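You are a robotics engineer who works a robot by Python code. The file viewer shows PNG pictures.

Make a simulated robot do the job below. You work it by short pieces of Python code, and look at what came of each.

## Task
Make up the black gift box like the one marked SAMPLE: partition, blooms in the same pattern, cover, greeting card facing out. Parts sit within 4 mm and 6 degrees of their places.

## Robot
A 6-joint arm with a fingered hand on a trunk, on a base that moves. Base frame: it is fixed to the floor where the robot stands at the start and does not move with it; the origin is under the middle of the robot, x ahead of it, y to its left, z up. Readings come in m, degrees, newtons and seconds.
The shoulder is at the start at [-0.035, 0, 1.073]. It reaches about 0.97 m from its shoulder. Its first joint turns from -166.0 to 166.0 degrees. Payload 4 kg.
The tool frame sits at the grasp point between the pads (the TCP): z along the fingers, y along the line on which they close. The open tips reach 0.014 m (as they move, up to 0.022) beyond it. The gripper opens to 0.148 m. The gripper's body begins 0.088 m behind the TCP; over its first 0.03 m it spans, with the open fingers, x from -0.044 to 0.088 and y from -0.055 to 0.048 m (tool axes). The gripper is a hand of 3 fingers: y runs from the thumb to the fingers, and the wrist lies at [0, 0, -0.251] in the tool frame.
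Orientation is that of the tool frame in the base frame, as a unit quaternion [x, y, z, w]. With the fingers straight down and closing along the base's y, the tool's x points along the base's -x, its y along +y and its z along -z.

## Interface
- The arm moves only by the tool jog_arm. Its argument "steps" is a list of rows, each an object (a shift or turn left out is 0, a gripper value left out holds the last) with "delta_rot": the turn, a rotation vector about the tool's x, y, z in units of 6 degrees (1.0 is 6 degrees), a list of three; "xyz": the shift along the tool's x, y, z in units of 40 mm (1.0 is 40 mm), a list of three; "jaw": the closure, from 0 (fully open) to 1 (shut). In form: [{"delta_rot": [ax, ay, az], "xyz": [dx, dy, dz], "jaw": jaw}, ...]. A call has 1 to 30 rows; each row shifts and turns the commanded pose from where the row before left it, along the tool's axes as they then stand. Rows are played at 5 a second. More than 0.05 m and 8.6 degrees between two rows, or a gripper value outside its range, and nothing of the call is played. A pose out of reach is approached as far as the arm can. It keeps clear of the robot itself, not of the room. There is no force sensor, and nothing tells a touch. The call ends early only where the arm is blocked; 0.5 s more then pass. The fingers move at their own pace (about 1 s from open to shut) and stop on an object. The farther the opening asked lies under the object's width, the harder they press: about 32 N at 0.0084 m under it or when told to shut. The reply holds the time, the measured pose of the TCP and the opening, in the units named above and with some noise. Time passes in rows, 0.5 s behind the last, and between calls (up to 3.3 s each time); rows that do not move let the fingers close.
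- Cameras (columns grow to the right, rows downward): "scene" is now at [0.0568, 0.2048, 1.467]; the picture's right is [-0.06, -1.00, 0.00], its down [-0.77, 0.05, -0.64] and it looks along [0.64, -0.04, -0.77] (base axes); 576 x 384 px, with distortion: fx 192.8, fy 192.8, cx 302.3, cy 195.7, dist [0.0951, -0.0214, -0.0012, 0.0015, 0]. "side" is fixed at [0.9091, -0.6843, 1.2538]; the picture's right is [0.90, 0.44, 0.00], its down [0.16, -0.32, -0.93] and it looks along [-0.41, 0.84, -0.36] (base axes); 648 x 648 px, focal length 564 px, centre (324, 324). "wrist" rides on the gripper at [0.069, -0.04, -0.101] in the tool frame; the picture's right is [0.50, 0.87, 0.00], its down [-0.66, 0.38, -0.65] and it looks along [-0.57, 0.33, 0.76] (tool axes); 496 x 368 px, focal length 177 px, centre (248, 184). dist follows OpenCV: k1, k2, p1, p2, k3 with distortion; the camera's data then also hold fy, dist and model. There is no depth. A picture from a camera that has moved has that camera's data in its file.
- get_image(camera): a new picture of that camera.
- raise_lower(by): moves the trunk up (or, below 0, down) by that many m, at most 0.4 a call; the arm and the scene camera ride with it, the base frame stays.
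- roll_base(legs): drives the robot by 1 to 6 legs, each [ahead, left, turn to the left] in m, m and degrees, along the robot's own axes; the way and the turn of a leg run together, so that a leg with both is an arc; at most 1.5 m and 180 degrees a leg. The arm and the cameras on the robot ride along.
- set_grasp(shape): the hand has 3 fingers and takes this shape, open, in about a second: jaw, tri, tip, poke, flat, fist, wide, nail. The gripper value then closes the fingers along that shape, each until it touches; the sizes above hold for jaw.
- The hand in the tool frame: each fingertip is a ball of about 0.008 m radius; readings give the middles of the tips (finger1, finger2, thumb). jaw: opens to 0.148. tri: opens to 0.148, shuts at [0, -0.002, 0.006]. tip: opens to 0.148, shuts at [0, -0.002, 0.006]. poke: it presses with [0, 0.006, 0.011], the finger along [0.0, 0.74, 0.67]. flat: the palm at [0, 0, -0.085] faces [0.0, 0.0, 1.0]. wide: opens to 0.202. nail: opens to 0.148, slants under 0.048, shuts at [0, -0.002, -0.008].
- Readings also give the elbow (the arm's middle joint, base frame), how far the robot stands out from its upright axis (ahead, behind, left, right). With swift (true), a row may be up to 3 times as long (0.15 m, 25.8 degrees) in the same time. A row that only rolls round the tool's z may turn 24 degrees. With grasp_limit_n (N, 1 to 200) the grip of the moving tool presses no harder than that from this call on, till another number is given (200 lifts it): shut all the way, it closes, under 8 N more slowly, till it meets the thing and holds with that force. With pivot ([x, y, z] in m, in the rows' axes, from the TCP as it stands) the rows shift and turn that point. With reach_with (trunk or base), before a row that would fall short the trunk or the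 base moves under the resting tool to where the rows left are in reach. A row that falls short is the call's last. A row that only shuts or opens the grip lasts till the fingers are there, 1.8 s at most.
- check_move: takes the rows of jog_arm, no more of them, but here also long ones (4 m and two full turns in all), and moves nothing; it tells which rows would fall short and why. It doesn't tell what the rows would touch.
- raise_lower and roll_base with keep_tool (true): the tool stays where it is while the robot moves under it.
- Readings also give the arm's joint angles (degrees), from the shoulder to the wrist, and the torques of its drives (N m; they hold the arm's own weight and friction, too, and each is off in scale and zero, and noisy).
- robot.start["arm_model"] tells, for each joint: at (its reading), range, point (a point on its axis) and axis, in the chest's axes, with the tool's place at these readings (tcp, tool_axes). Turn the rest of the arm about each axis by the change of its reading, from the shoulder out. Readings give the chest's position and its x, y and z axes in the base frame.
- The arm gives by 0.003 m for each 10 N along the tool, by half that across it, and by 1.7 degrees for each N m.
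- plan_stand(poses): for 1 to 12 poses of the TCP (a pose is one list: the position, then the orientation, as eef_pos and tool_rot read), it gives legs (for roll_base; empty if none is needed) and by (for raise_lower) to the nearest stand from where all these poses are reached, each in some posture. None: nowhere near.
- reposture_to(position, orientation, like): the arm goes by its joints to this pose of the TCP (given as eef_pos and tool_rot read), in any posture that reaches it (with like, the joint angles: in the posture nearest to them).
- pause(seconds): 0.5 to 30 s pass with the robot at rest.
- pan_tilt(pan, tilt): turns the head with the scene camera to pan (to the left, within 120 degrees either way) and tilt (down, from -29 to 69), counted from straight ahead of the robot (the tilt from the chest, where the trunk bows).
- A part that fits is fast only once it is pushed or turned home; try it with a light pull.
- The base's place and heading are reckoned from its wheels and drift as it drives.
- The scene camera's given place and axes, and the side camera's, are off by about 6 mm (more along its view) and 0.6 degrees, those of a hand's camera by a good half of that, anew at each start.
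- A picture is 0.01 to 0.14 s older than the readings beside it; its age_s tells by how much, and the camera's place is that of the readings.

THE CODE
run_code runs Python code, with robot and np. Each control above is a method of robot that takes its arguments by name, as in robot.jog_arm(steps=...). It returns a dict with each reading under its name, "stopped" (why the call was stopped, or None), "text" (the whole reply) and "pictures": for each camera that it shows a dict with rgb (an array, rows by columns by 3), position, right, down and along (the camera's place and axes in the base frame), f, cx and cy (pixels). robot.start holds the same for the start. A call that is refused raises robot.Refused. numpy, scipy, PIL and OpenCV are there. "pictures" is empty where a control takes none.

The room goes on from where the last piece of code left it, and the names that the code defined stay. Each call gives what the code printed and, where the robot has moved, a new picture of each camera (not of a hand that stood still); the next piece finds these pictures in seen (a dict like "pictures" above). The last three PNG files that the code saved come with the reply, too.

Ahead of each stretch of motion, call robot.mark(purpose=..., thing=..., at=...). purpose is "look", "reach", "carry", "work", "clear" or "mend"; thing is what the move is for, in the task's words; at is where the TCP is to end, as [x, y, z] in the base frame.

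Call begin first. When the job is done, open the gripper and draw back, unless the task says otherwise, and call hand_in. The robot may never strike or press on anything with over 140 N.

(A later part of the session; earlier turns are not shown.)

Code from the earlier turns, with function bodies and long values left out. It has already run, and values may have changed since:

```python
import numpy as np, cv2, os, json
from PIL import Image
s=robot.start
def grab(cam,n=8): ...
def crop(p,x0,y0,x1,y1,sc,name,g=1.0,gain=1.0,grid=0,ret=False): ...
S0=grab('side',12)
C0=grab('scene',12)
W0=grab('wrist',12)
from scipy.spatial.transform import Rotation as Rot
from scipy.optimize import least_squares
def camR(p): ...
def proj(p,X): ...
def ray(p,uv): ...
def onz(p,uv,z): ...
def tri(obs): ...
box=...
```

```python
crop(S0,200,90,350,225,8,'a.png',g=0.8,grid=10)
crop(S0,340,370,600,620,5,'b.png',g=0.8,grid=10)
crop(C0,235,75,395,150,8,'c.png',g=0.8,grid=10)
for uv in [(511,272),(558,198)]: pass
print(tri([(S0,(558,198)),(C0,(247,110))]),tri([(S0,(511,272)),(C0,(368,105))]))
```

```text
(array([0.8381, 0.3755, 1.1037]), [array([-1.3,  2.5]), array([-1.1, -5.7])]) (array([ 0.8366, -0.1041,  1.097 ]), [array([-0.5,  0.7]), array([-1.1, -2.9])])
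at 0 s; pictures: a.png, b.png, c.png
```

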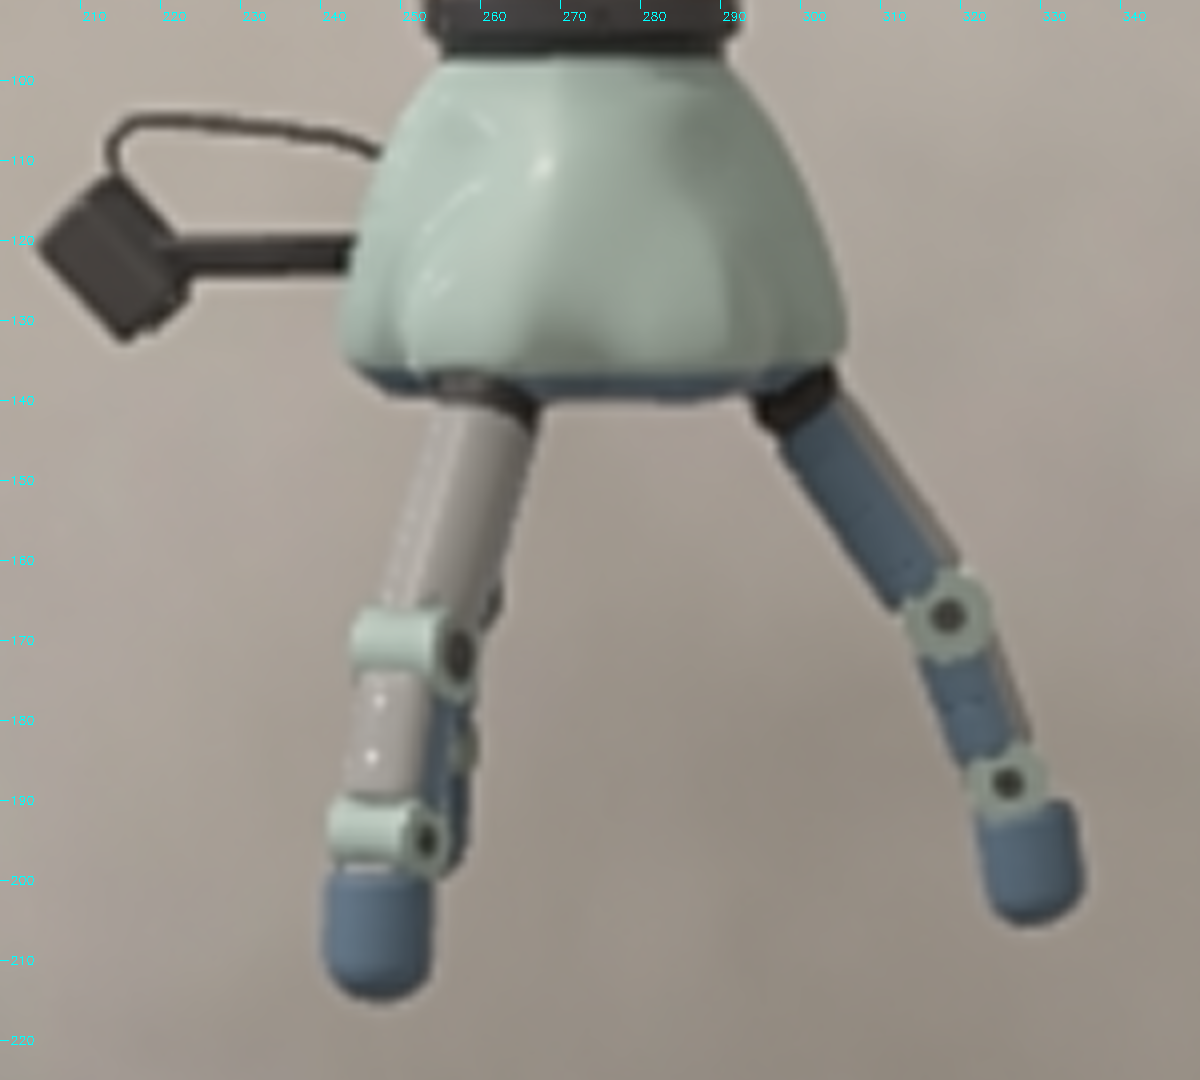

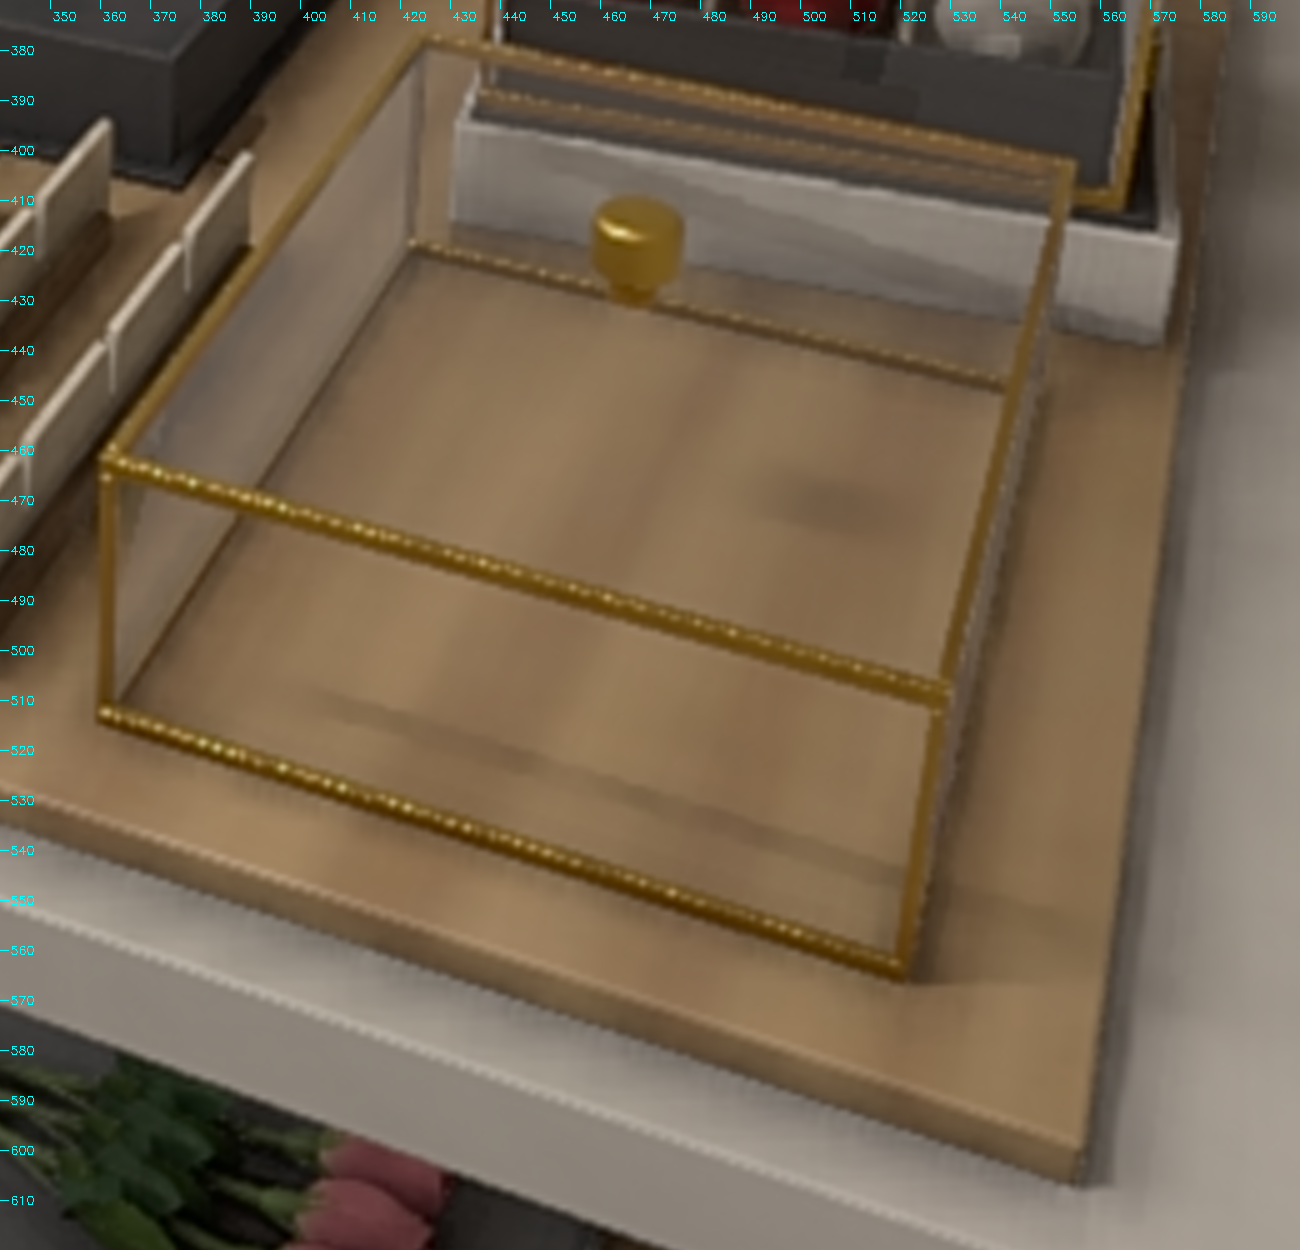

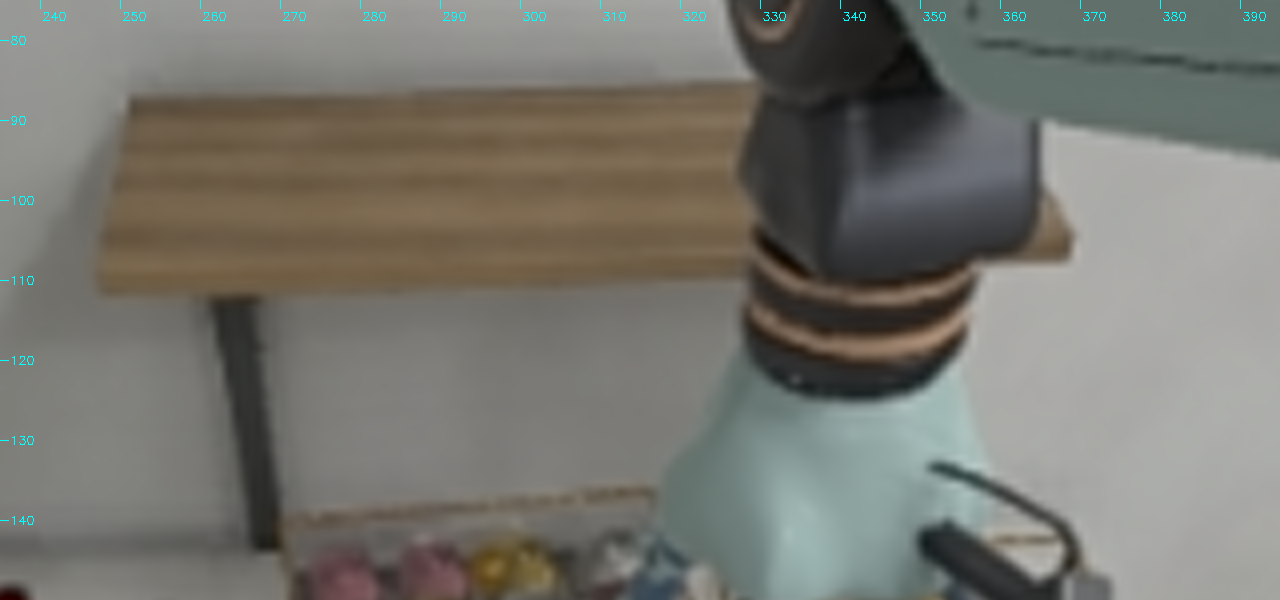

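```python
def adj(p,d):
    q=dict(p); R=camR(p)@Rot.from_rotvec(d[3:6]).as_matrix()
    q['position']=np.array(p['position'])+camR(p)@d[:3]; q['right'],q['down'],q['along']=R.T
    return q
tcp0=np.array(s['eef_pos']); R0=Rot.from_quat(s['tool_rot']).as_matrix()
ft0=tcp0+np.array(s['fingertips'])@R0.T
names=dict(zb=0.815,bx=0.551,by=0.161,ba=0,bl=0.219,bw=0.167,bh=0.042,
 s1x=0.53,s1y=-0.01,s1a=0,s2x=0.53,s2y=-0.05,s2a=0,s3x=0.53,s3y=-0.09,s3a=0,sl=0.158,sh=0.036,
 l1x=0.635,l1y=-0.09,l1a=0,l2x=0.67,l2y=-0.09,l2a=0,ll=0.21,lh=0.036,
 kx=0.5,ky=-0.18,ka=0,kl=0.08,kh=0.055,
 cx=0.78,cy=-0.09,ca=0,cl=0.228,cw=0.176,ch=0.08)
def P(cx,cy,a,dx,dy,z): return np.array([cx+dx*np.cos(a)-dy*np.sin(a),cy+dx*np.sin(a)+dy*np.cos(a),z])
def pts(m):
    o={}; zb=m['zb']
    for n,sx,sy in(('NL',-1,1),('FL',1,1),('FR',1,-1),('NR',-1,-1)):
        o['b'+n]=P(m['bx'],m['by'],m['ba'],sx*m['bw']/2,sy*m['bl']/2,zb+m['bh'])
        o['ct'+n]=P(m['cx'],m['cy'],m['ca'],sx*m['cw']/2,sy*m['cl']/2,zb+m['ch'])
        o['cb'+n]=P(m['cx'],m['cy'],m['ca'],sx*m['cw']/2,sy*m['cl']/2,zb+0.0015)
    for k in('s1','s2','s3'):
        for n,sx in(('N',-1),('F',1)):
            o[k+'t'+n]=P(m[k+'x'],m[k+'y'],m[k+'a'],sx*m['sl']/2,0,zb+m['sh']); o[k+'b'+n]=P(m[k+'x'],m[k+'y'],m[k+'a'],sx*m['sl']/2,-0.0015,zb)
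    for k,L,H in(('l1','ll','lh'),('l2','ll','lh'),('k','kl','kh')):
        for n,sy in(('L',1),('R',-1)):
            o[k+'t'+n]=P(m[k+'x'],m[k+'y'],m[k+'a'],0,sy*m[L]/2,zb+m[H]); o[k+'b'+n]=P(m[k+'x'],m[k+'y'],m[k+'a'],0,sy*m[L]/2,zb)
    o['f1'],o['f2'],o['th']=ft0
    return o
OB={'S':{'bNL':(336.5,319.6),'bFL':(418.25,332.5),'bFR':(374.5,381.9),'bNR':(279.6,362.5),
 's1tN':(245.2,377.5),'s1tF':(335.2,397.7),'s1bF':(334.7,417.7),'s2tN':(228.8,389.5),'s2tF':(321.7,411.7),'s2bF':(321.3,432),
 's3tN':(210.7,402.7),'s3tF':(306.7,426.8),'s3bF':(306.7,448.2),'l1tR':(291.2,474.2),'l1tL':(361,393.8),'l1bR':(292.3,495.2),
 'l2tR':(326,483.2),'l2tL':(389.3,400.5),'l2bR':(326.2,505.5),'ktR':(194.2,435),'ktL':(225,410),'kbR':(197.3,466.7),
 'ctNR':(361.6,462.4),'ctFR':(528.4,509.6),'ctFL':(553.6,402.8),'ctNL':(424.4,378),'cbNR':(361.2,512.6),'cbFR':(520.4,564),'cbNL':(422.4,419.2),
 'th':(247.4,208.3),'f2':(328.9,199.6)},
 'W':{'bNL':(308.7,142),'bFL':(267,189.3),'bFR':(189.7,154.7),'bNR':(217.5,88.7),'s3tN':(135,10.5),'s2tN':(165.2,30.1),'s1tN':(192.7,47.5),'s1tF':(169.6,127.8),
 'l1tR':(69,95),'l1tL':(177.6,144.7),'l2tR':(69.7,114.1),'l2tL':(172.2,158.4),'ktR':(49.5,3.2),'ktL':(104,34.4),'ctNR':(60.4,140.4),'cbNR':(83.7,126.6),'cbNL':(180.5,167.3),'ctNL':(172.2,183),'ctFL':(157.2,221.3)},
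 'C':{'bNL':(279.2,217.8),'bFL':(279.7,186.5),'bFR':(329.6,184.2),'bNR':(336,215.2),'s1tF':(344.2,191),'s2tF':(354.5,190),'s3tF':(364.6,190.3),'s2tN':(364.6,220.5),'s3tN':(376.6,220.3),
 'ktL':(382.3,207),'ktR':(399.8,206.2),'l1tL':(336.8,185.5),'l2tL':(335,179),'ctNR':(379.5,164.5),'cbNR':(374.8,175.4),'th':(361.9,169.9),'f1':(320.6,191.8),'f2':(314.7,155.5)}}
cams={'S':S0,'W':W0,'C':C0}; sig={'S':(0.004,0.007),'W':(0.002,0.004),'C':(0.004,0.007)}
K=list(names)
def res(x,show=False):
    m=dict(zip(K,x)); o=pts(m); r=[]
    for i,c in enumerate('SWC'):
        d=x[len(K)+6*i:len(K)+6*i+6]; q=adj(cams[c],d)
        for n,uv in OB[c].items():
            e=proj(q,o[n])[0]-uv; r+=list(e/0.4)
            if show and abs(e).max()>0.6: print(c,n,e)
        r+=list(d[:3]/sig[c][0])+list(d[3:]/sig[c][1])
    return np.array(r)
sol=least_squares(res,np.r_[list(names.values()),np.zeros(18)],loss='soft_l1')
res(sol.x,True)
M0=dict(zip(K,sol.x)); print({k:round(v*(57.3 if k[-1]=='a' else 1),4) for k,v in M0.items()})
D0={c:sol.x[len(K)+6*i:len(K)+6*i+6] for i,c in enumerate('SWC')}; print(D0)
Sa,Wa,Ca=[adj(cams[c],D0[c]) for c in 'SWC']
```

```text
S bNR [ 0.7813 -0.0985]
S l1tR [ 0.3966 -1.6207]
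S l1tL [0.2206 0.6876]
S ctFL [0.3973 0.8559]
W bNR [ 0.2732 -1.7131]
W s1tN [-0.0711  0.6405]
W l1tR [-0.687  -0.6884]
W l2tR [0.1008 0.6309]
C s2tN [0.3296 0.616 ]
{'zb': np.float64(0.814), 'bx': np.float64(0.5478), 'by': np.float64(0.1563), 'ba': np.float64(0.1374), 'bl': np.float64(0.2192), 'bw': np.float64(0.165), 'bh': np.float64(0.0395), 's1x': np.float64(0.5136), 's1y': np.float64(-0.0122), 's1a': np.float64(0.4941), 's2x': np.float64(0.5138), 's2y': np.float64(-0.0566), 's2a': np.float64(0.497), 's3x': np.float64(0.5136), 's3y': np.float64(-0.1009), 's3a': np.float64(0.5168), 'sl': np.float64(0.1566), 'sh': np.float64(0.0324), 'l1x': np.float64(0.6226), 'l1y': np.float64(-0.0908), 'l1a': np.float64(0.0644), 'l2x': np.float64(0.667), 'l2y': np.float64(-0.091), 'l2a': np.float64(0.2374), 'll': np.float64(0.2107), 'lh': np.float64(0.0322), 'kx': np.float64(0.4845), 'ky': np.float64(-0.166), 'ka': np.float64(0.6646), 'kl': np.float64(0.0675), 'kh': np.float64(0.0479), 'cx': np.float64(0.7962), 'cy': np.float64(-0.0777), 'ca': np.float64(-0.2873), 'cl': np.float64(0.2277), 'cw': np.float64(0.1734), 'ch': np.float64(0.0689)}
{'S': array([ 0.0005,  0.0015,  0.0145, -0.0045, -0.0073,  0.0064]), 'W': array([-0.0004, -0.0004, -0.0002,  0.0033, -0.0031, -0.0032]), 'C': array([-0.003 ,  0.0015, -0.007 ,  0.003 ,  0.0053,  0.0011])}
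at 0 s; pictures: none, as the robot has not moved
```

```python
zb=M0['zb']
# bloom shape from the near pink one (side view)
def sc_(x,y): return (180+x/6,365+y/6)
b0=onz(Sa,sc_(524,728),zb); print('base front',b0)
d=ray(Sa,sc_(524,728)); dh=d[:2]/np.linalg.norm(d[:2])
dist=np.linalg.norm(b0-Sa['position']); 
c=np.r_[b0[:2]+dh*0.019,zb]; dep=(c-Sa['position'])@Sa['along']
print('base dia',(627-426)/6/564*dep,'head dia',(622-417)/6/564*dep, c)
for h in np.arange(0,0.07,0.005): print(round(h,3),(proj(Sa,c+[0,0,h])[0]-(180,365))*6)
def cc(x,y): return (205+x/12,140+y/12)
BL={'R1':cc(637,893),'R2':cc(402,815),'Y1':cc(157,772),'V1':cc(262,625),'Y2':cc(480,612),'P1':cc(683,568),'W1':cc(310,508),'V2':cc(507,474),'W2':cc(260,385),'Y3':cc(456,328),'P2':cc(630,302),'W3':cc(606,187),'R3':cc(368,152),'P3':(384.5,190)}
B0={k:onz(Ca,uv,zb+0.038) for k,uv in BL.items()}
for k,v in B0.items(): print(k,v,proj(Sa,v),proj(Wa,v))
print('knob',tri([(Sa,(467.5,418.5)),(Ca,(351,151.7))]))
print('shelf',tri([(Sa,(558,198)),(Ca,(247,108))]),tri([(Sa,(511,272)),(Ca,(369,104))]))
print('table front',onz(Ca,(108,251),zb-0.01),onz(Ca,(411,230),zb-0.01),'feet',onz(Ca,(325,338),0.1),onz(Ca,(372,336),0.1))
Q=[0,1,0,0]
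for nm,ps in {'box+strips':[[0.667,-0.09,0.84],[0.6,0.24,0.86],[0.667,-0.09,0.92],[0.48,-0.166,0.85]],
  'all but far':[[0.796,-0.078,0.9],[0.796,-0.078,0.97],[0.6,0.24,0.86],[0.48,-0.166,0.85],[0.45,0.16,0.86]],
  'blooms':[list(B0[k]) for k in('R3','W3','W2','Y1','P3')]+[[0.49,0.08,0.86]]}.items():
    print(nm,robot.plan_stand(poses=[[float(a) for a in p]+Q for p in ps])['text'])
```

```text
base front [ 0.587  -0.1948  0.814 ]
base dia 0.04186415801996087 head dia 0.042697275592497405 [ 0.5765 -0.179   0.814 ]
0.0 [520.8946 670.9679]
0.005 [519.8025 650.9096]
0.01 [518.7047 630.7476]
0.015 [517.6011 610.4808]
0.02 [516.4919 590.1087]
0.025 [515.3768 569.6302]
0.03 [514.256  549.0446]
0.035 [513.1292 528.351 ]
0.04 [511.9965 507.5487]
0.045 [510.8579 486.6366]
0.05 [509.7132 465.614 ]
0.055 [508.5625 444.48  ]
0.06 [507.4056 423.2336]
0.065 [506.2426 401.8741]
0.07 [505.0734 380.4004]
R1 [0.4885 0.3474 0.852 ] [[363.7977 308.9456]] [[326.9199 164.4658]]
R2 [0.5251 0.4263 0.852 ] [[393.5278 300.1594]] [[337.6692 186.2472]]
Y1 [0.5486 0.5082 0.852 ] [[415.6698 290.9203]] [[350.9268 201.9365]]
V1 [0.6121 0.4861 0.852 ] [[440.6082 297.526 ]] [[329.1056 211.656 ]]
Y2 [0.6136 0.4119 0.852 ] [[431.6252 308.    ]] [[310.851 203.666]]
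P1 [0.6304 0.3422 0.852 ] [[429.9357 320.1041]] [[288.7309 198.7868]]
W1 [0.6687 0.479  0.852 ] [[465.8265 302.0442]] [[314.4093 220.735 ]]
V2 [0.6823 0.4101 0.852 ] [[464.6113 313.091 ]] [[295.3086 216.2221]]
W2 [0.736  0.5083 0.852 ] [[500.7177 302.3055]] [[307.0082 233.5301]]
Y3 [0.765  0.4387 0.852 ] [[509.3098 314.6293]] [[286.277  231.8563]]
P2 [0.7769 0.3722 0.852 ] [[509.8823 326.6268]] [[268.6538 227.8791]]
W3 [0.8501 0.3876 0.852 ] [[551.925  329.9974]] [[260.8245 239.3543]]
R3 [0.8782 0.4885 0.852 ] [[572.2799 315.0909]] [[278.4376 249.8891]]
P3 [ 0.5802 -0.1791  0.852 ] [[267.9191 451.7709]] [[75.4805 77.9729]]
knob (array([ 0.7957, -0.0753,  0.8978]), [array([-0.2,  0.1]), array([-0.4, -0.7])])
shelf (array([0.8298, 0.3724, 1.0959]), [array([ 0.1, -0.2]), array([0.1, 0.5])]) (array([ 0.8316, -0.118 ,  1.0939]), [array([ 0.1, -0.1]), array([0.3, 0.7])])
table front [0.4066 0.8527 0.804 ] [ 0.4124 -0.237   0.804 ] feet [0.1566 0.0701 0.1   ] [ 0.152  -0.1935  0.1   ]
box+strips legs: [[0.075, 0.0, 0.0]]
by: 0.0
all but far legs: None
by: None
blooms legs: None
by: None
at 0 s; pictures: scene, wrist, side
```

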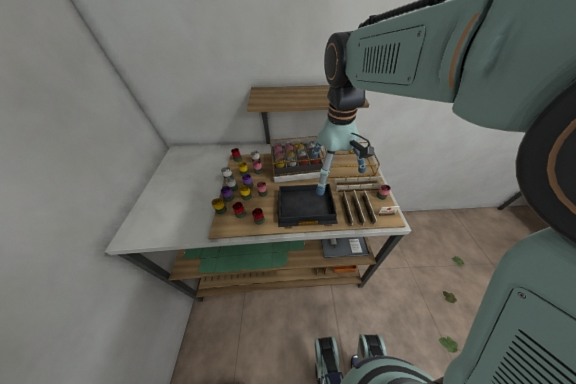

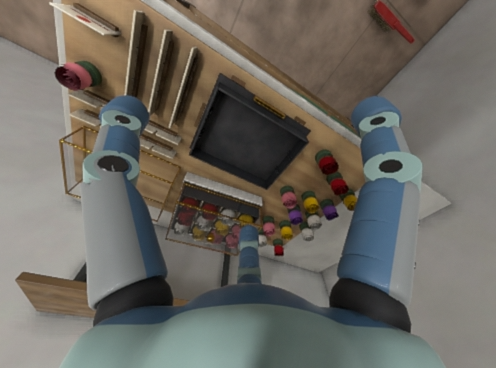

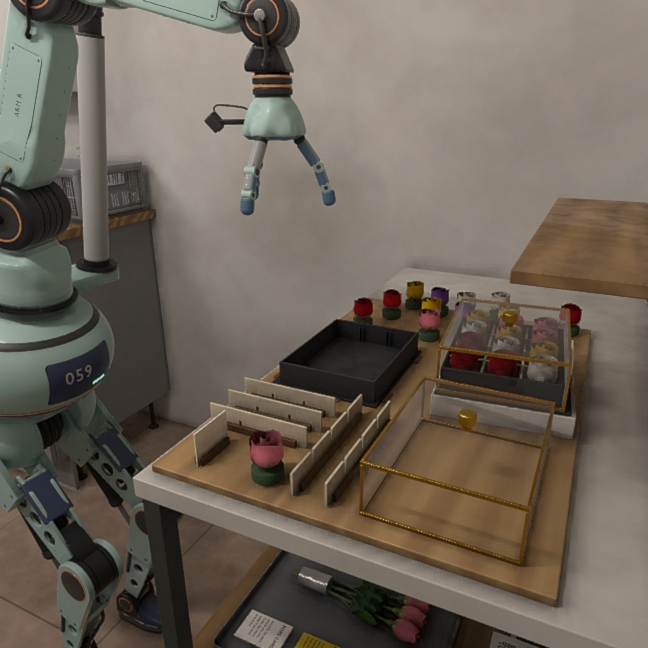

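```python
AM=s['arm_model']; JI=[0,1,3,4,5,6]
Apt=np.array(AM['point']);Aax=np.array(AM['axis']);Aat=np.array(AM['at']);Arg=np.array(AM['range'])
def fk_c(q):
    R=np.eye(3);t=np.zeros(3);js=[]
    for i in JI:
        js.append(R@Apt[i]+t)
        Ri=Rot.from_rotvec(Aax[i]/np.linalg.norm(Aax[i])*np.radians(q[i]-Aat[i])).as_matrix()
        t=t+R@(Apt[i]-Ri@Apt[i]);R=R@Ri
    return R@np.array(AM['tcp'])+t,R@np.array(AM['tool_axes']).T,js
def fk(q,ch):
    p,R,js=fk_c(q); return ch[0]+ch[1]@p,ch[1]@R,[ch[0]+ch[1]@j for j in js]
CH0=(np.array(s['chest position']),np.array(s['chest axes']).T)
print(fk(s['joint angles'],CH0))
def ik(p,R,ch,q0):
    def f(x):
        q=np.zeros(7);q[JI]=x;pp,RR,_=fk(q,ch)
        return np.r_[(pp-p)*100,Rot.from_matrix(R.T@RR).as_rotvec()*30]
    r=least_squares(f,np.clip(np.array(q0,float)[JI],Arg[JI,0]+1e-3,Arg[JI,1]-1e-3),bounds=(Arg[JI,0],Arg[JI,1]),x_scale=30)
    q=np.zeros(7);q[JI]=r.x;return q,np.linalg.norm(r.fun[:3])*10
RD=np.diag([-1.,1,-1])
def Ryaw(deg): return Rot.from_euler('z',deg,degrees=True).as_matrix()@RD
def chest_at(x,y,h=0):
    Rz=Rot.from_euler('z',h,degrees=True).as_matrix(); return (Rz@CH0[0]+[x,y,0],Rz@CH0[1])
for st in[(0.17,0.0),(0.2,0.05),(0.2,0.15),(0.2,0.3)]:
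    print(st)
    for n,p in {'L2':[0.667,-0.09,0.84],'cellFL':[0.6,0.24,0.86],'card':[0.48,-0.166,0.85],'hold':[0.45,0.156,0.87],'knob':[0.796,-0.076,0.9],'P3':B0['P3'],'R3':B0['R3'],'W3':B0['W3'],'W2':B0['W2'],'Y3':B0['Y3'],'P2':B0['P2'],'Y1':B0['Y1']}.items():
        q,e=ik(np.array(p),Ryaw(0),chest_at(*st),s['joint angles']); print('  ',n,np.round(q),round(e,1))
```

```text
(array([0.44  , 0.0978, 1.1134]), array([[-1.   ,  0.001,  0.001],
       [ 0.001,  1.   ,  0.   ],
       [-0.001,  0.   , -1.   ]]), [array([-0.0628, -0.0003,  0.9076]), array([-0.0345, -0.0003,  1.0727]), array([0.1062, 0.0185, 1.4213]), array([0.22  , 0.0445, 1.4278]), array([0.4398, 0.0978, 1.3641]), array([0.4399, 0.0978, 1.2941])])
(0.17, 0.0)
   L2 [  10.   33.    0.   96.    2.   42. -101.] 0.0
   cellFL [-28.  30.   0.  99.  -7.  42. -57.] 0.0
   card [  26.   17.    0.  128.   10.   26. -125.] 0.0
   hold [-27.  11.   0. 134. -10.  27. -54.] 0.0
   knob [  7.  46.   0.  57.   1.  67. -97.] 0.0
   P3 [  22.   26.    0.  109.    6.   36. -117.] 0.0
   R3 [-34.  75.   0.  12.  -6.  70. -56.] 99.1
   W3 [-29.  74.   0.  12.  -5.  77. -61.] 53.0
   W2 [-41.  75.   0.  12.  -6.  80. -49.] 37.5
   Y3 [-36.  74.   0.  12.  -6.  82. -54.] 26.0
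   P2 [-31.  73.   0.  12.  -5.  84. -59.] 10.8
   Y1 [-52.  51.   0.  62.  -9.  61. -34.] 0.0
(0.2, 0.05)
   L2 [  16.   31.    0.  100.    4.   40. -109.] 0.0
   cellFL [-24.  24.   0. 110.  -7.  37. -61.] 0.0
   card [  35.   18.    0.  128.   13.   27. -136.] 0.0
   hold [-21.   6.   0. 142.  -9.  23. -61.] 0.0
   knob [  12.   42.    0.   65.    2.   63. -103.] 0.0
   P3 [  30.   26.    0.  110.    8.   36. -126.] 0.0
   R3 [-32.  74.   0.  12.  -5.  75. -58.] 67.2
   W3 [-27.  73.   0.  12.  -4.  82. -63.] 23.6
   W2 [-39.  74.   0.  12.  -6.  85. -51.] 5.1
   Y3 [-34.  65.   0.  30.  -5.  77. -56.] 0.0
   P2 [-28.  57.   0.  46.  -5.  68. -60.] 0.0
   Y1 [-51.  42.   0.  81. -10.  51. -33.] 0.0
(0.2, 0.15)
   L2 [  26.   36.    0.   92.    6.   44. -120.] 0.0
   cellFL [-12.  21.   0. 116.  -4.  34. -75.] 0.0
   card [  46.   25.    0.  116.   13.   33. -146.] 0.0
   hold [ -1.   4.   0. 145.  -1.  21. -88.] 0.0
   knob [  20.   48.    0.   55.    4.   68. -111.] 0.0
   P3 [  39.   33.    0.   98.    9.   42. -136.] 0.0
   R3 [-26.  73.   0.  12.  -4.  80. -64.] 38.7
   W3 [-20.  73.   0.  12.  -3.  86. -70.] 0.9
   W2 [-33.  53.   0.  55.  -6.  64. -55.] 0.0
   Y3 [-26.  51.   0.  58.  -5.  62. -62.] 0.0
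   P2 [-20.  48.   0.  64.  -4.  59. -68.] 0.0
   Y1 [-44.  33.   0.  99. -10.  42. -39.] 0.0
(0.2, 0.3)
   L2 [  38.   48.    0.   69.    7.   56. -132.] 0.0
   cellFL [   8.   20.    0.  117.    2.   33. -100.] 0.0
   card [  57.   39.    0.   90.   11.   46. -154.] 0.0
   hold [  28.    8.    0.  139.   11.   24. -127.] 0.0
   knob [  32.   70.    0.   12.    5.   89. -121.] 8.4
   P3 [  50.   48.    0.   70.    9.   57. -144.] 0.0
   R3 [-15.  72.   0.  12.  -3.  85. -75.] 8.2
   W3 [ -7.  55.   0.  47.  -1.  68. -82.] 0.0
   W2 [-21.  41.   0.  78.  -4.  52. -67.] 0.0
   Y3 [-13.  42.   0.  75.  -3.  53. -75.] 0.0
   P2 [ -7.  42.   0.  75.  -1.  53. -82.] 0.0
   Y1 [-29.  22.   0. 118.  -9.  32. -54.] 0.0
at 0 s; pictures: none, as the robot has not moved
```

```python
def ony(p,uv,y):
    d=ray(p,uv); return p['position']+d*(y-p['position'][1])/d[1]
def onx(p,uv,x):
    d=ray(p,uv); return p['position']+d*(x-p['position'][0])/d[0]
print('knee',ony(Sa,(122,572),-0.13),'belly',ony(Sa,(114,345),0.04),'mast',ony(Sa,(119,268),0.2),'Lknee',ony(Sa,(140,455),0.1),'toe',onz(Sa,(165,622),0.0))
print('lower shelf',[onx(Ca,(270,287),x) for x in (0.41,0.44,0.47)], 'leg foot',onz(Ca,(360,287),0),onz(Ca,(199,301),0))
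print('table corner',onz(Sa,(135,478),zb-0.008))
def rows_to(p0,R0,p1,R1,n=1):
    out=[];p=p0.copy();R=R0.copy();rv=Rot.from_matrix(R0.T@R1).as_rotvec()
    for i in range(1,n+1):
        pn=p0+(p1-p0)*i/n;Rn=R0@Rot.from_rotvec(rv*i/n).as_matrix()
        out.append({'xyz':(R.T@(pn-p)/0.04).tolist(),'delta_rot':(np.degrees(Rot.from_matrix(R.T@Rn).as_rotvec())/6).tolist()});p,R=pn,Rn
    return out
for x in(0.66,0.68,0.70,0.73,0.77,0.82):
    print(x,robot.check_move(steps=rows_to(tcp0,R0,np.array([x,0,0.86]),RD))['text'])
ps=[robot.get_image(camera='wrist') for _ in range(6)]
print(ps[0].keys())
for p in ps: p=p['pictures']['wrist'];print(p['position'],p['right'],p['along'],p['age_s'])
crop(C0,160,225,440,384,4,'a.png',g=0.7,grid=10)
crop(S0,0,230,260,648,3,'b.png',g=0.7,grid=20)
```

```text
knee [ 0.2206 -0.13    0.4609] belly [0.0979 0.04   0.8195] mast [-0.0309  0.2     0.9168] Lknee [0.0575 0.1    0.521 ] toe [0.0457 0.1107 0.    ]
lower shelf [array([0.41  , 0.3771, 0.1954]), array([0.44  , 0.3912, 0.0887]), array([ 0.47  ,  0.4054, -0.0181])] leg foot [ 0.4258 -0.227   0.    ] [0.4207 0.8654 0.    ]
table corner [ 0.4202 -0.2446  0.806 ]
0.66 every row is in reach
fingertips at the last pose, as now bent (base frame): [[0.589, 0.041, 0.855], [0.731, 0.041, 0.855], [0.66, -0.082, 0.855]]
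0.68 every row is in reach
fingertips at the last pose, as now bent (base frame): [[0.609, 0.041, 0.855], [0.751, 0.041, 0.855], [0.68, -0.082, 0.855]]
0.7 would fall short: row 1 (row 1: the arm is stretched; short by 0.018 m and 0.0 degrees; the last pose is in reach with the trunk moved by 0.05 m; with reach_with the robot looks for a place from which the rows are in reach)
fingertips at the last pose, as now bent (base frame): [[0.629, 0.041, 0.855], [0.771, 0.041, 0.855], [0.7, -0.082, 0.855]]
0.73 would fall short: row 1 (row 1: the arm is stretched; short by 0.063 m and 0.0 degrees; no clear posture reaches the last pose from here; it does with the base 0.1 m ahead and 0.0 to the left; it does with the tool turned by [0.0, -30.0, 0.0] degrees about the base axes; with reach_with the robot looks for a place from which the rows are in reach)
fingertips at the last pose, as now bent (base frame): [[0.659, 0.041, 0.855], [0.801, 0.041, 0.855], [0.73, -0.082, 0.855]]
0.77 would fall short: row 1 (row 1: the arm is stretched; short by 0.116 m and 0.0 degrees; no clear posture reaches the last pose from here; it does with the base 0.2 m ahead and 0.0 to the left; with reach_with the robot looks for a place from which the rows are in reach)
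fingertips at the last pose, as now bent (base frame): [[0.699, 0.041, 0.855], [0.841, 0.041, 0.855], [0.77, -0.082, 0.855]]
0.82 would fall short: row 1 (row 1: the arm is stretched; short by 0.179 m and 0.0 degrees; no clear posture reaches the last pose from here; it does with the base 0.2 m ahead and 0.0 to the left; with reach_with the robot looks for a place from which the rows are in reach)
fingertips at the last pose, as now bent (base frame): [[0.749, 0.041, 0.855], [0.891, 0.04, 0.855], [0.82, -0.082, 0.855]]
dict_keys(['stopped', 'text', 'taken', 'pictures'])
[0.3708 0.0574 1.2138] [-0.5009  0.8655  0.0005] [ 0.5669  0.3285 -0.7555] 0.015
[0.3708 0.0574 1.2138] [-0.5009  0.8655  0.0005] [ 0.5669  0.3285 -0.7555] 0.015
[0.3708 0.0574 1.2138] [-0.5009  0.8655  0.0005] [ 0.5669  0.3285 -0.7555] 0.015
[0.3708 0.0574 1.2138] [-0.5009  0.8655  0.0005] [ 0.5669  0.3285 -0.7555] 0.015
[0.3708 0.0574 1.2138] [-0.5009  0.8655  0.0005] [ 0.5669  0.3285 -0.7555] 0.015
[0.3708 0.0574 1.2138] [-0.5009  0.8655  0.0005] [ 0.5669  0.3285 -0.7555] 0.015
at 0 s; pictures: scene, wrist, side, a.png, b.png
```

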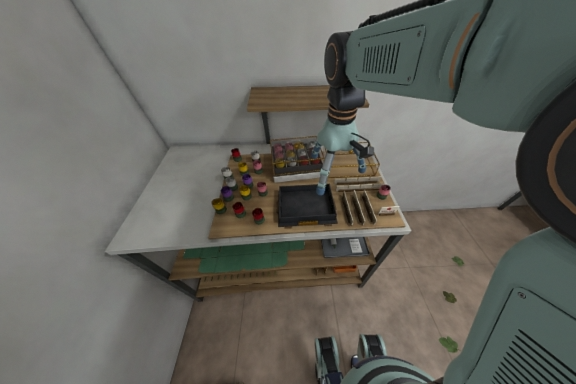

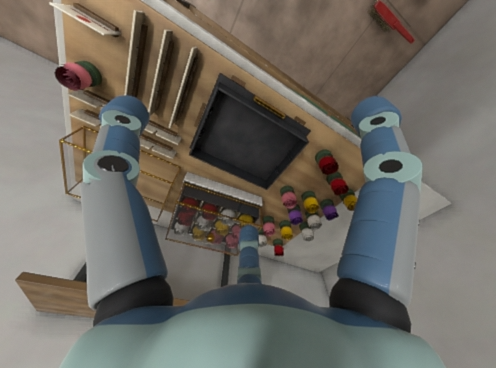

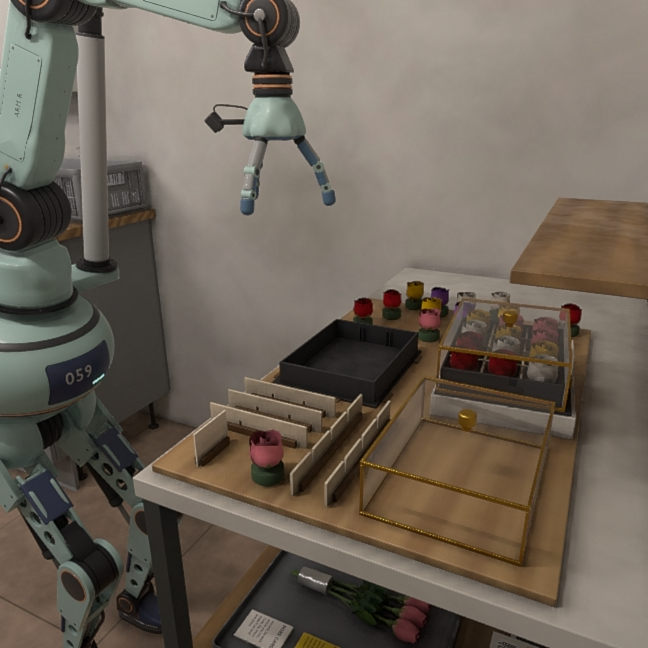

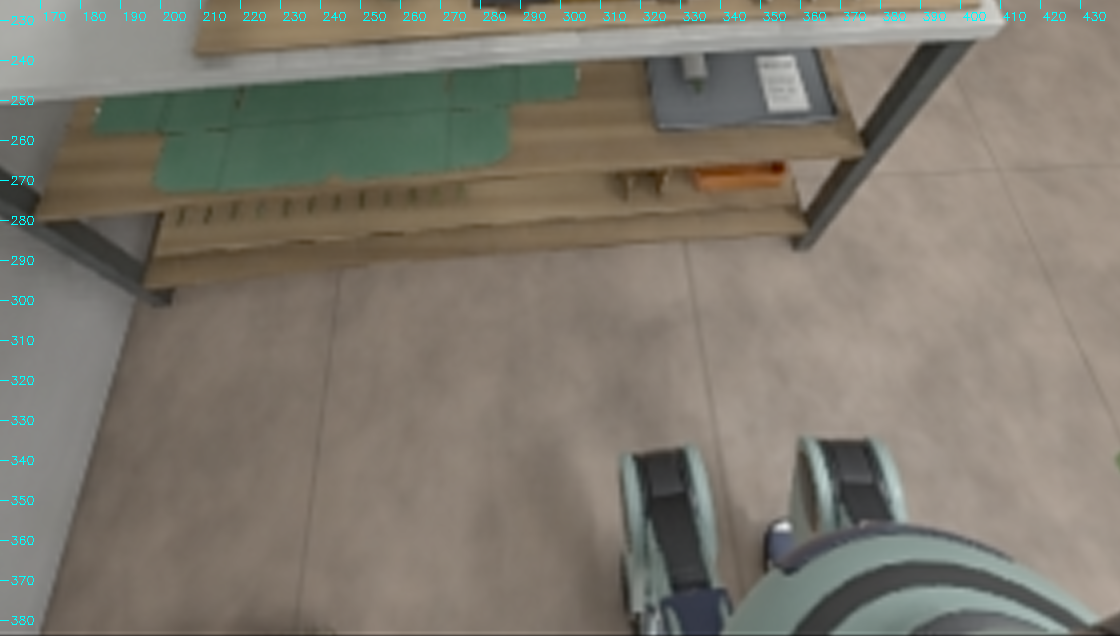

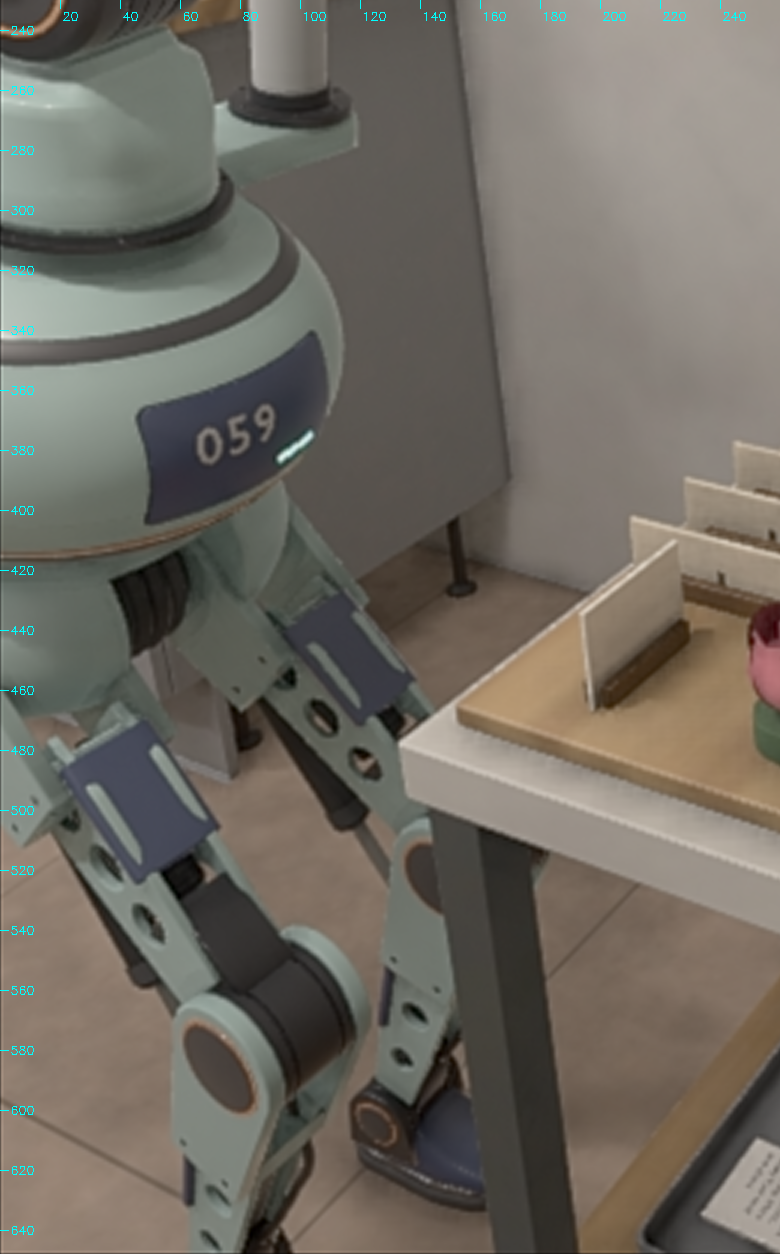

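```python
def show(r,keys=('stopped','t','eef_pos','tool_rot','gripper_width','fingertips','joint angles','joint torques')):
    print({k:r.get(k) for k in keys})
robot.mark(purpose='reach',thing='partition strips',at=[0.65,0.348,1.113])
r=robot.roll_base(legs=[[0.21,0.25,0]])
print(r['text'])
LAST=r
```

```text
t: 3.2
eef_pos: [0.6429, 0.3415, 1.1132]
tool_rot: [0.002, 1.0, 0.001, 0.0]
gripper_width: 0.1478
shape: jaw
fingertips: [[0.0706, 0.0413, 0.0055], [-0.0712, 0.0412, 0.0059], [0.0006, -0.0819, 0.0057]]
joint angles: [-13.2, 6.8, 0.0, 89.5, -2.3, 74.2, -76.3]
joint torques: [0.06, -14.18, 0.4, -7.38, -0.03, 0.02, 0.01]
elbow: [0.3086, 0.2659, 1.4243]
trunk travel left (down, up): [-0.225, 0.092]
robot x, y, heading: [0.2001, 0.242, -0.3]
stands out: [0.522, 0.302, 0.339, 0.26]
chest position: [0.1381, 0.2465, 1.0783]
chest axes: [[0.9856, -0.0055, -0.1687], [0.0056, 1.0, 0.0], [0.1687, -0.0009, 0.9857]]
head pan, tilt: [-3.7, 50.1]
at 3 s; pictures: scene, wrist, side
```

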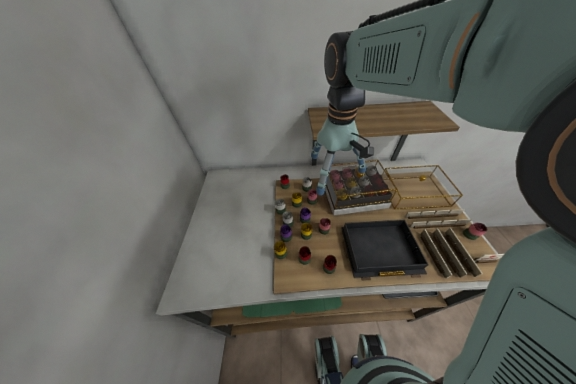

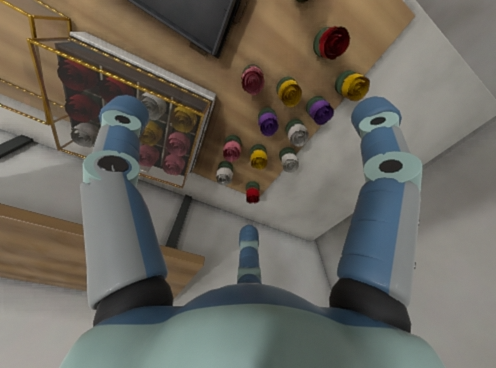

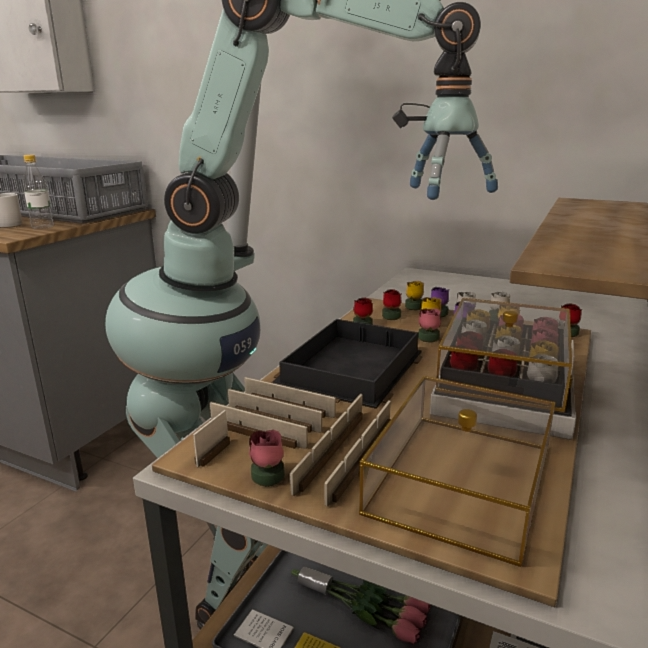

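```python
V={}
def snap(name,cams=('wrist','side'),n=8):
    V[name]={c:grab(c,n) for c in cams}; V[name]['r']={k:v for k,v in LAST.items() if k not in('pictures','text')}
    return V[name]
V['0']={'wrist':W0,'side':S0,'scene':C0,'r':s}
snap('1',('wrist','side','scene'))
for k in V:
    r=V[k]['r'];w=V[k]['wrist'];R=Rot.from_quat(r['tool_rot']).as_matrix()
    print(R.T@(w['position']-r['eef_pos']),(R.T@camR(w)).T.ravel())
    ch=(np.array(r['chest position']),np.array(r['chest axes']).T);p,RR,_=fk(r['joint angles'],ch);print(' fk',p,RR.T@(w['position']-p))
print(V['1']['scene']['position'],V['1']['scene']['right'],V['1']['scene']['along'])
print(LAST.keys())
crop(V['1']['wrist'],150,0,400,220,5,'a.png',g=0.7,grid=10)
crop(V['1']['wrist'],20,20,240,200,6,'b.png',g=0.6,grid=10)
crop(V['1']['scene'],265,155,505,295,6,'c.png',g=0.7,grid=10)
```

```text
[ 0.0684 -0.0406 -0.1009] [ 0.4992  0.8665 -0.0005 -0.6548  0.3769 -0.6552 -0.5675  0.3274  0.7555]
 fk [0.44   0.0978 1.1134] [ 0.0691 -0.0405 -0.1005]
[ 0.0686 -0.0387 -0.101 ] [ 0.4994  0.8664  0.002  -0.6549  0.379  -0.6537 -0.5671  0.3252  0.7567]
 fk [0.6427 0.3418 1.1138] [ 0.0683 -0.0394 -0.1003]
[0.26   0.4509 1.467 ] [-0.0696 -0.9976  0.    ] [ 0.6402 -0.0447 -0.7669]
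dict_keys(['stopped', 'text', 't', 'eef_pos', 'tool_rot', 'gripper_width', 'shape', 'fingertips', 'joint angles', 'joint torques', 'elbow', 'trunk travel left (down, up)', 'robot x, y, heading', 'stands out', 'chest position', 'chest axes', 'head pan, tilt', 'pictures'])
at 3 s; pictures: a.png, b.png, c.png
```

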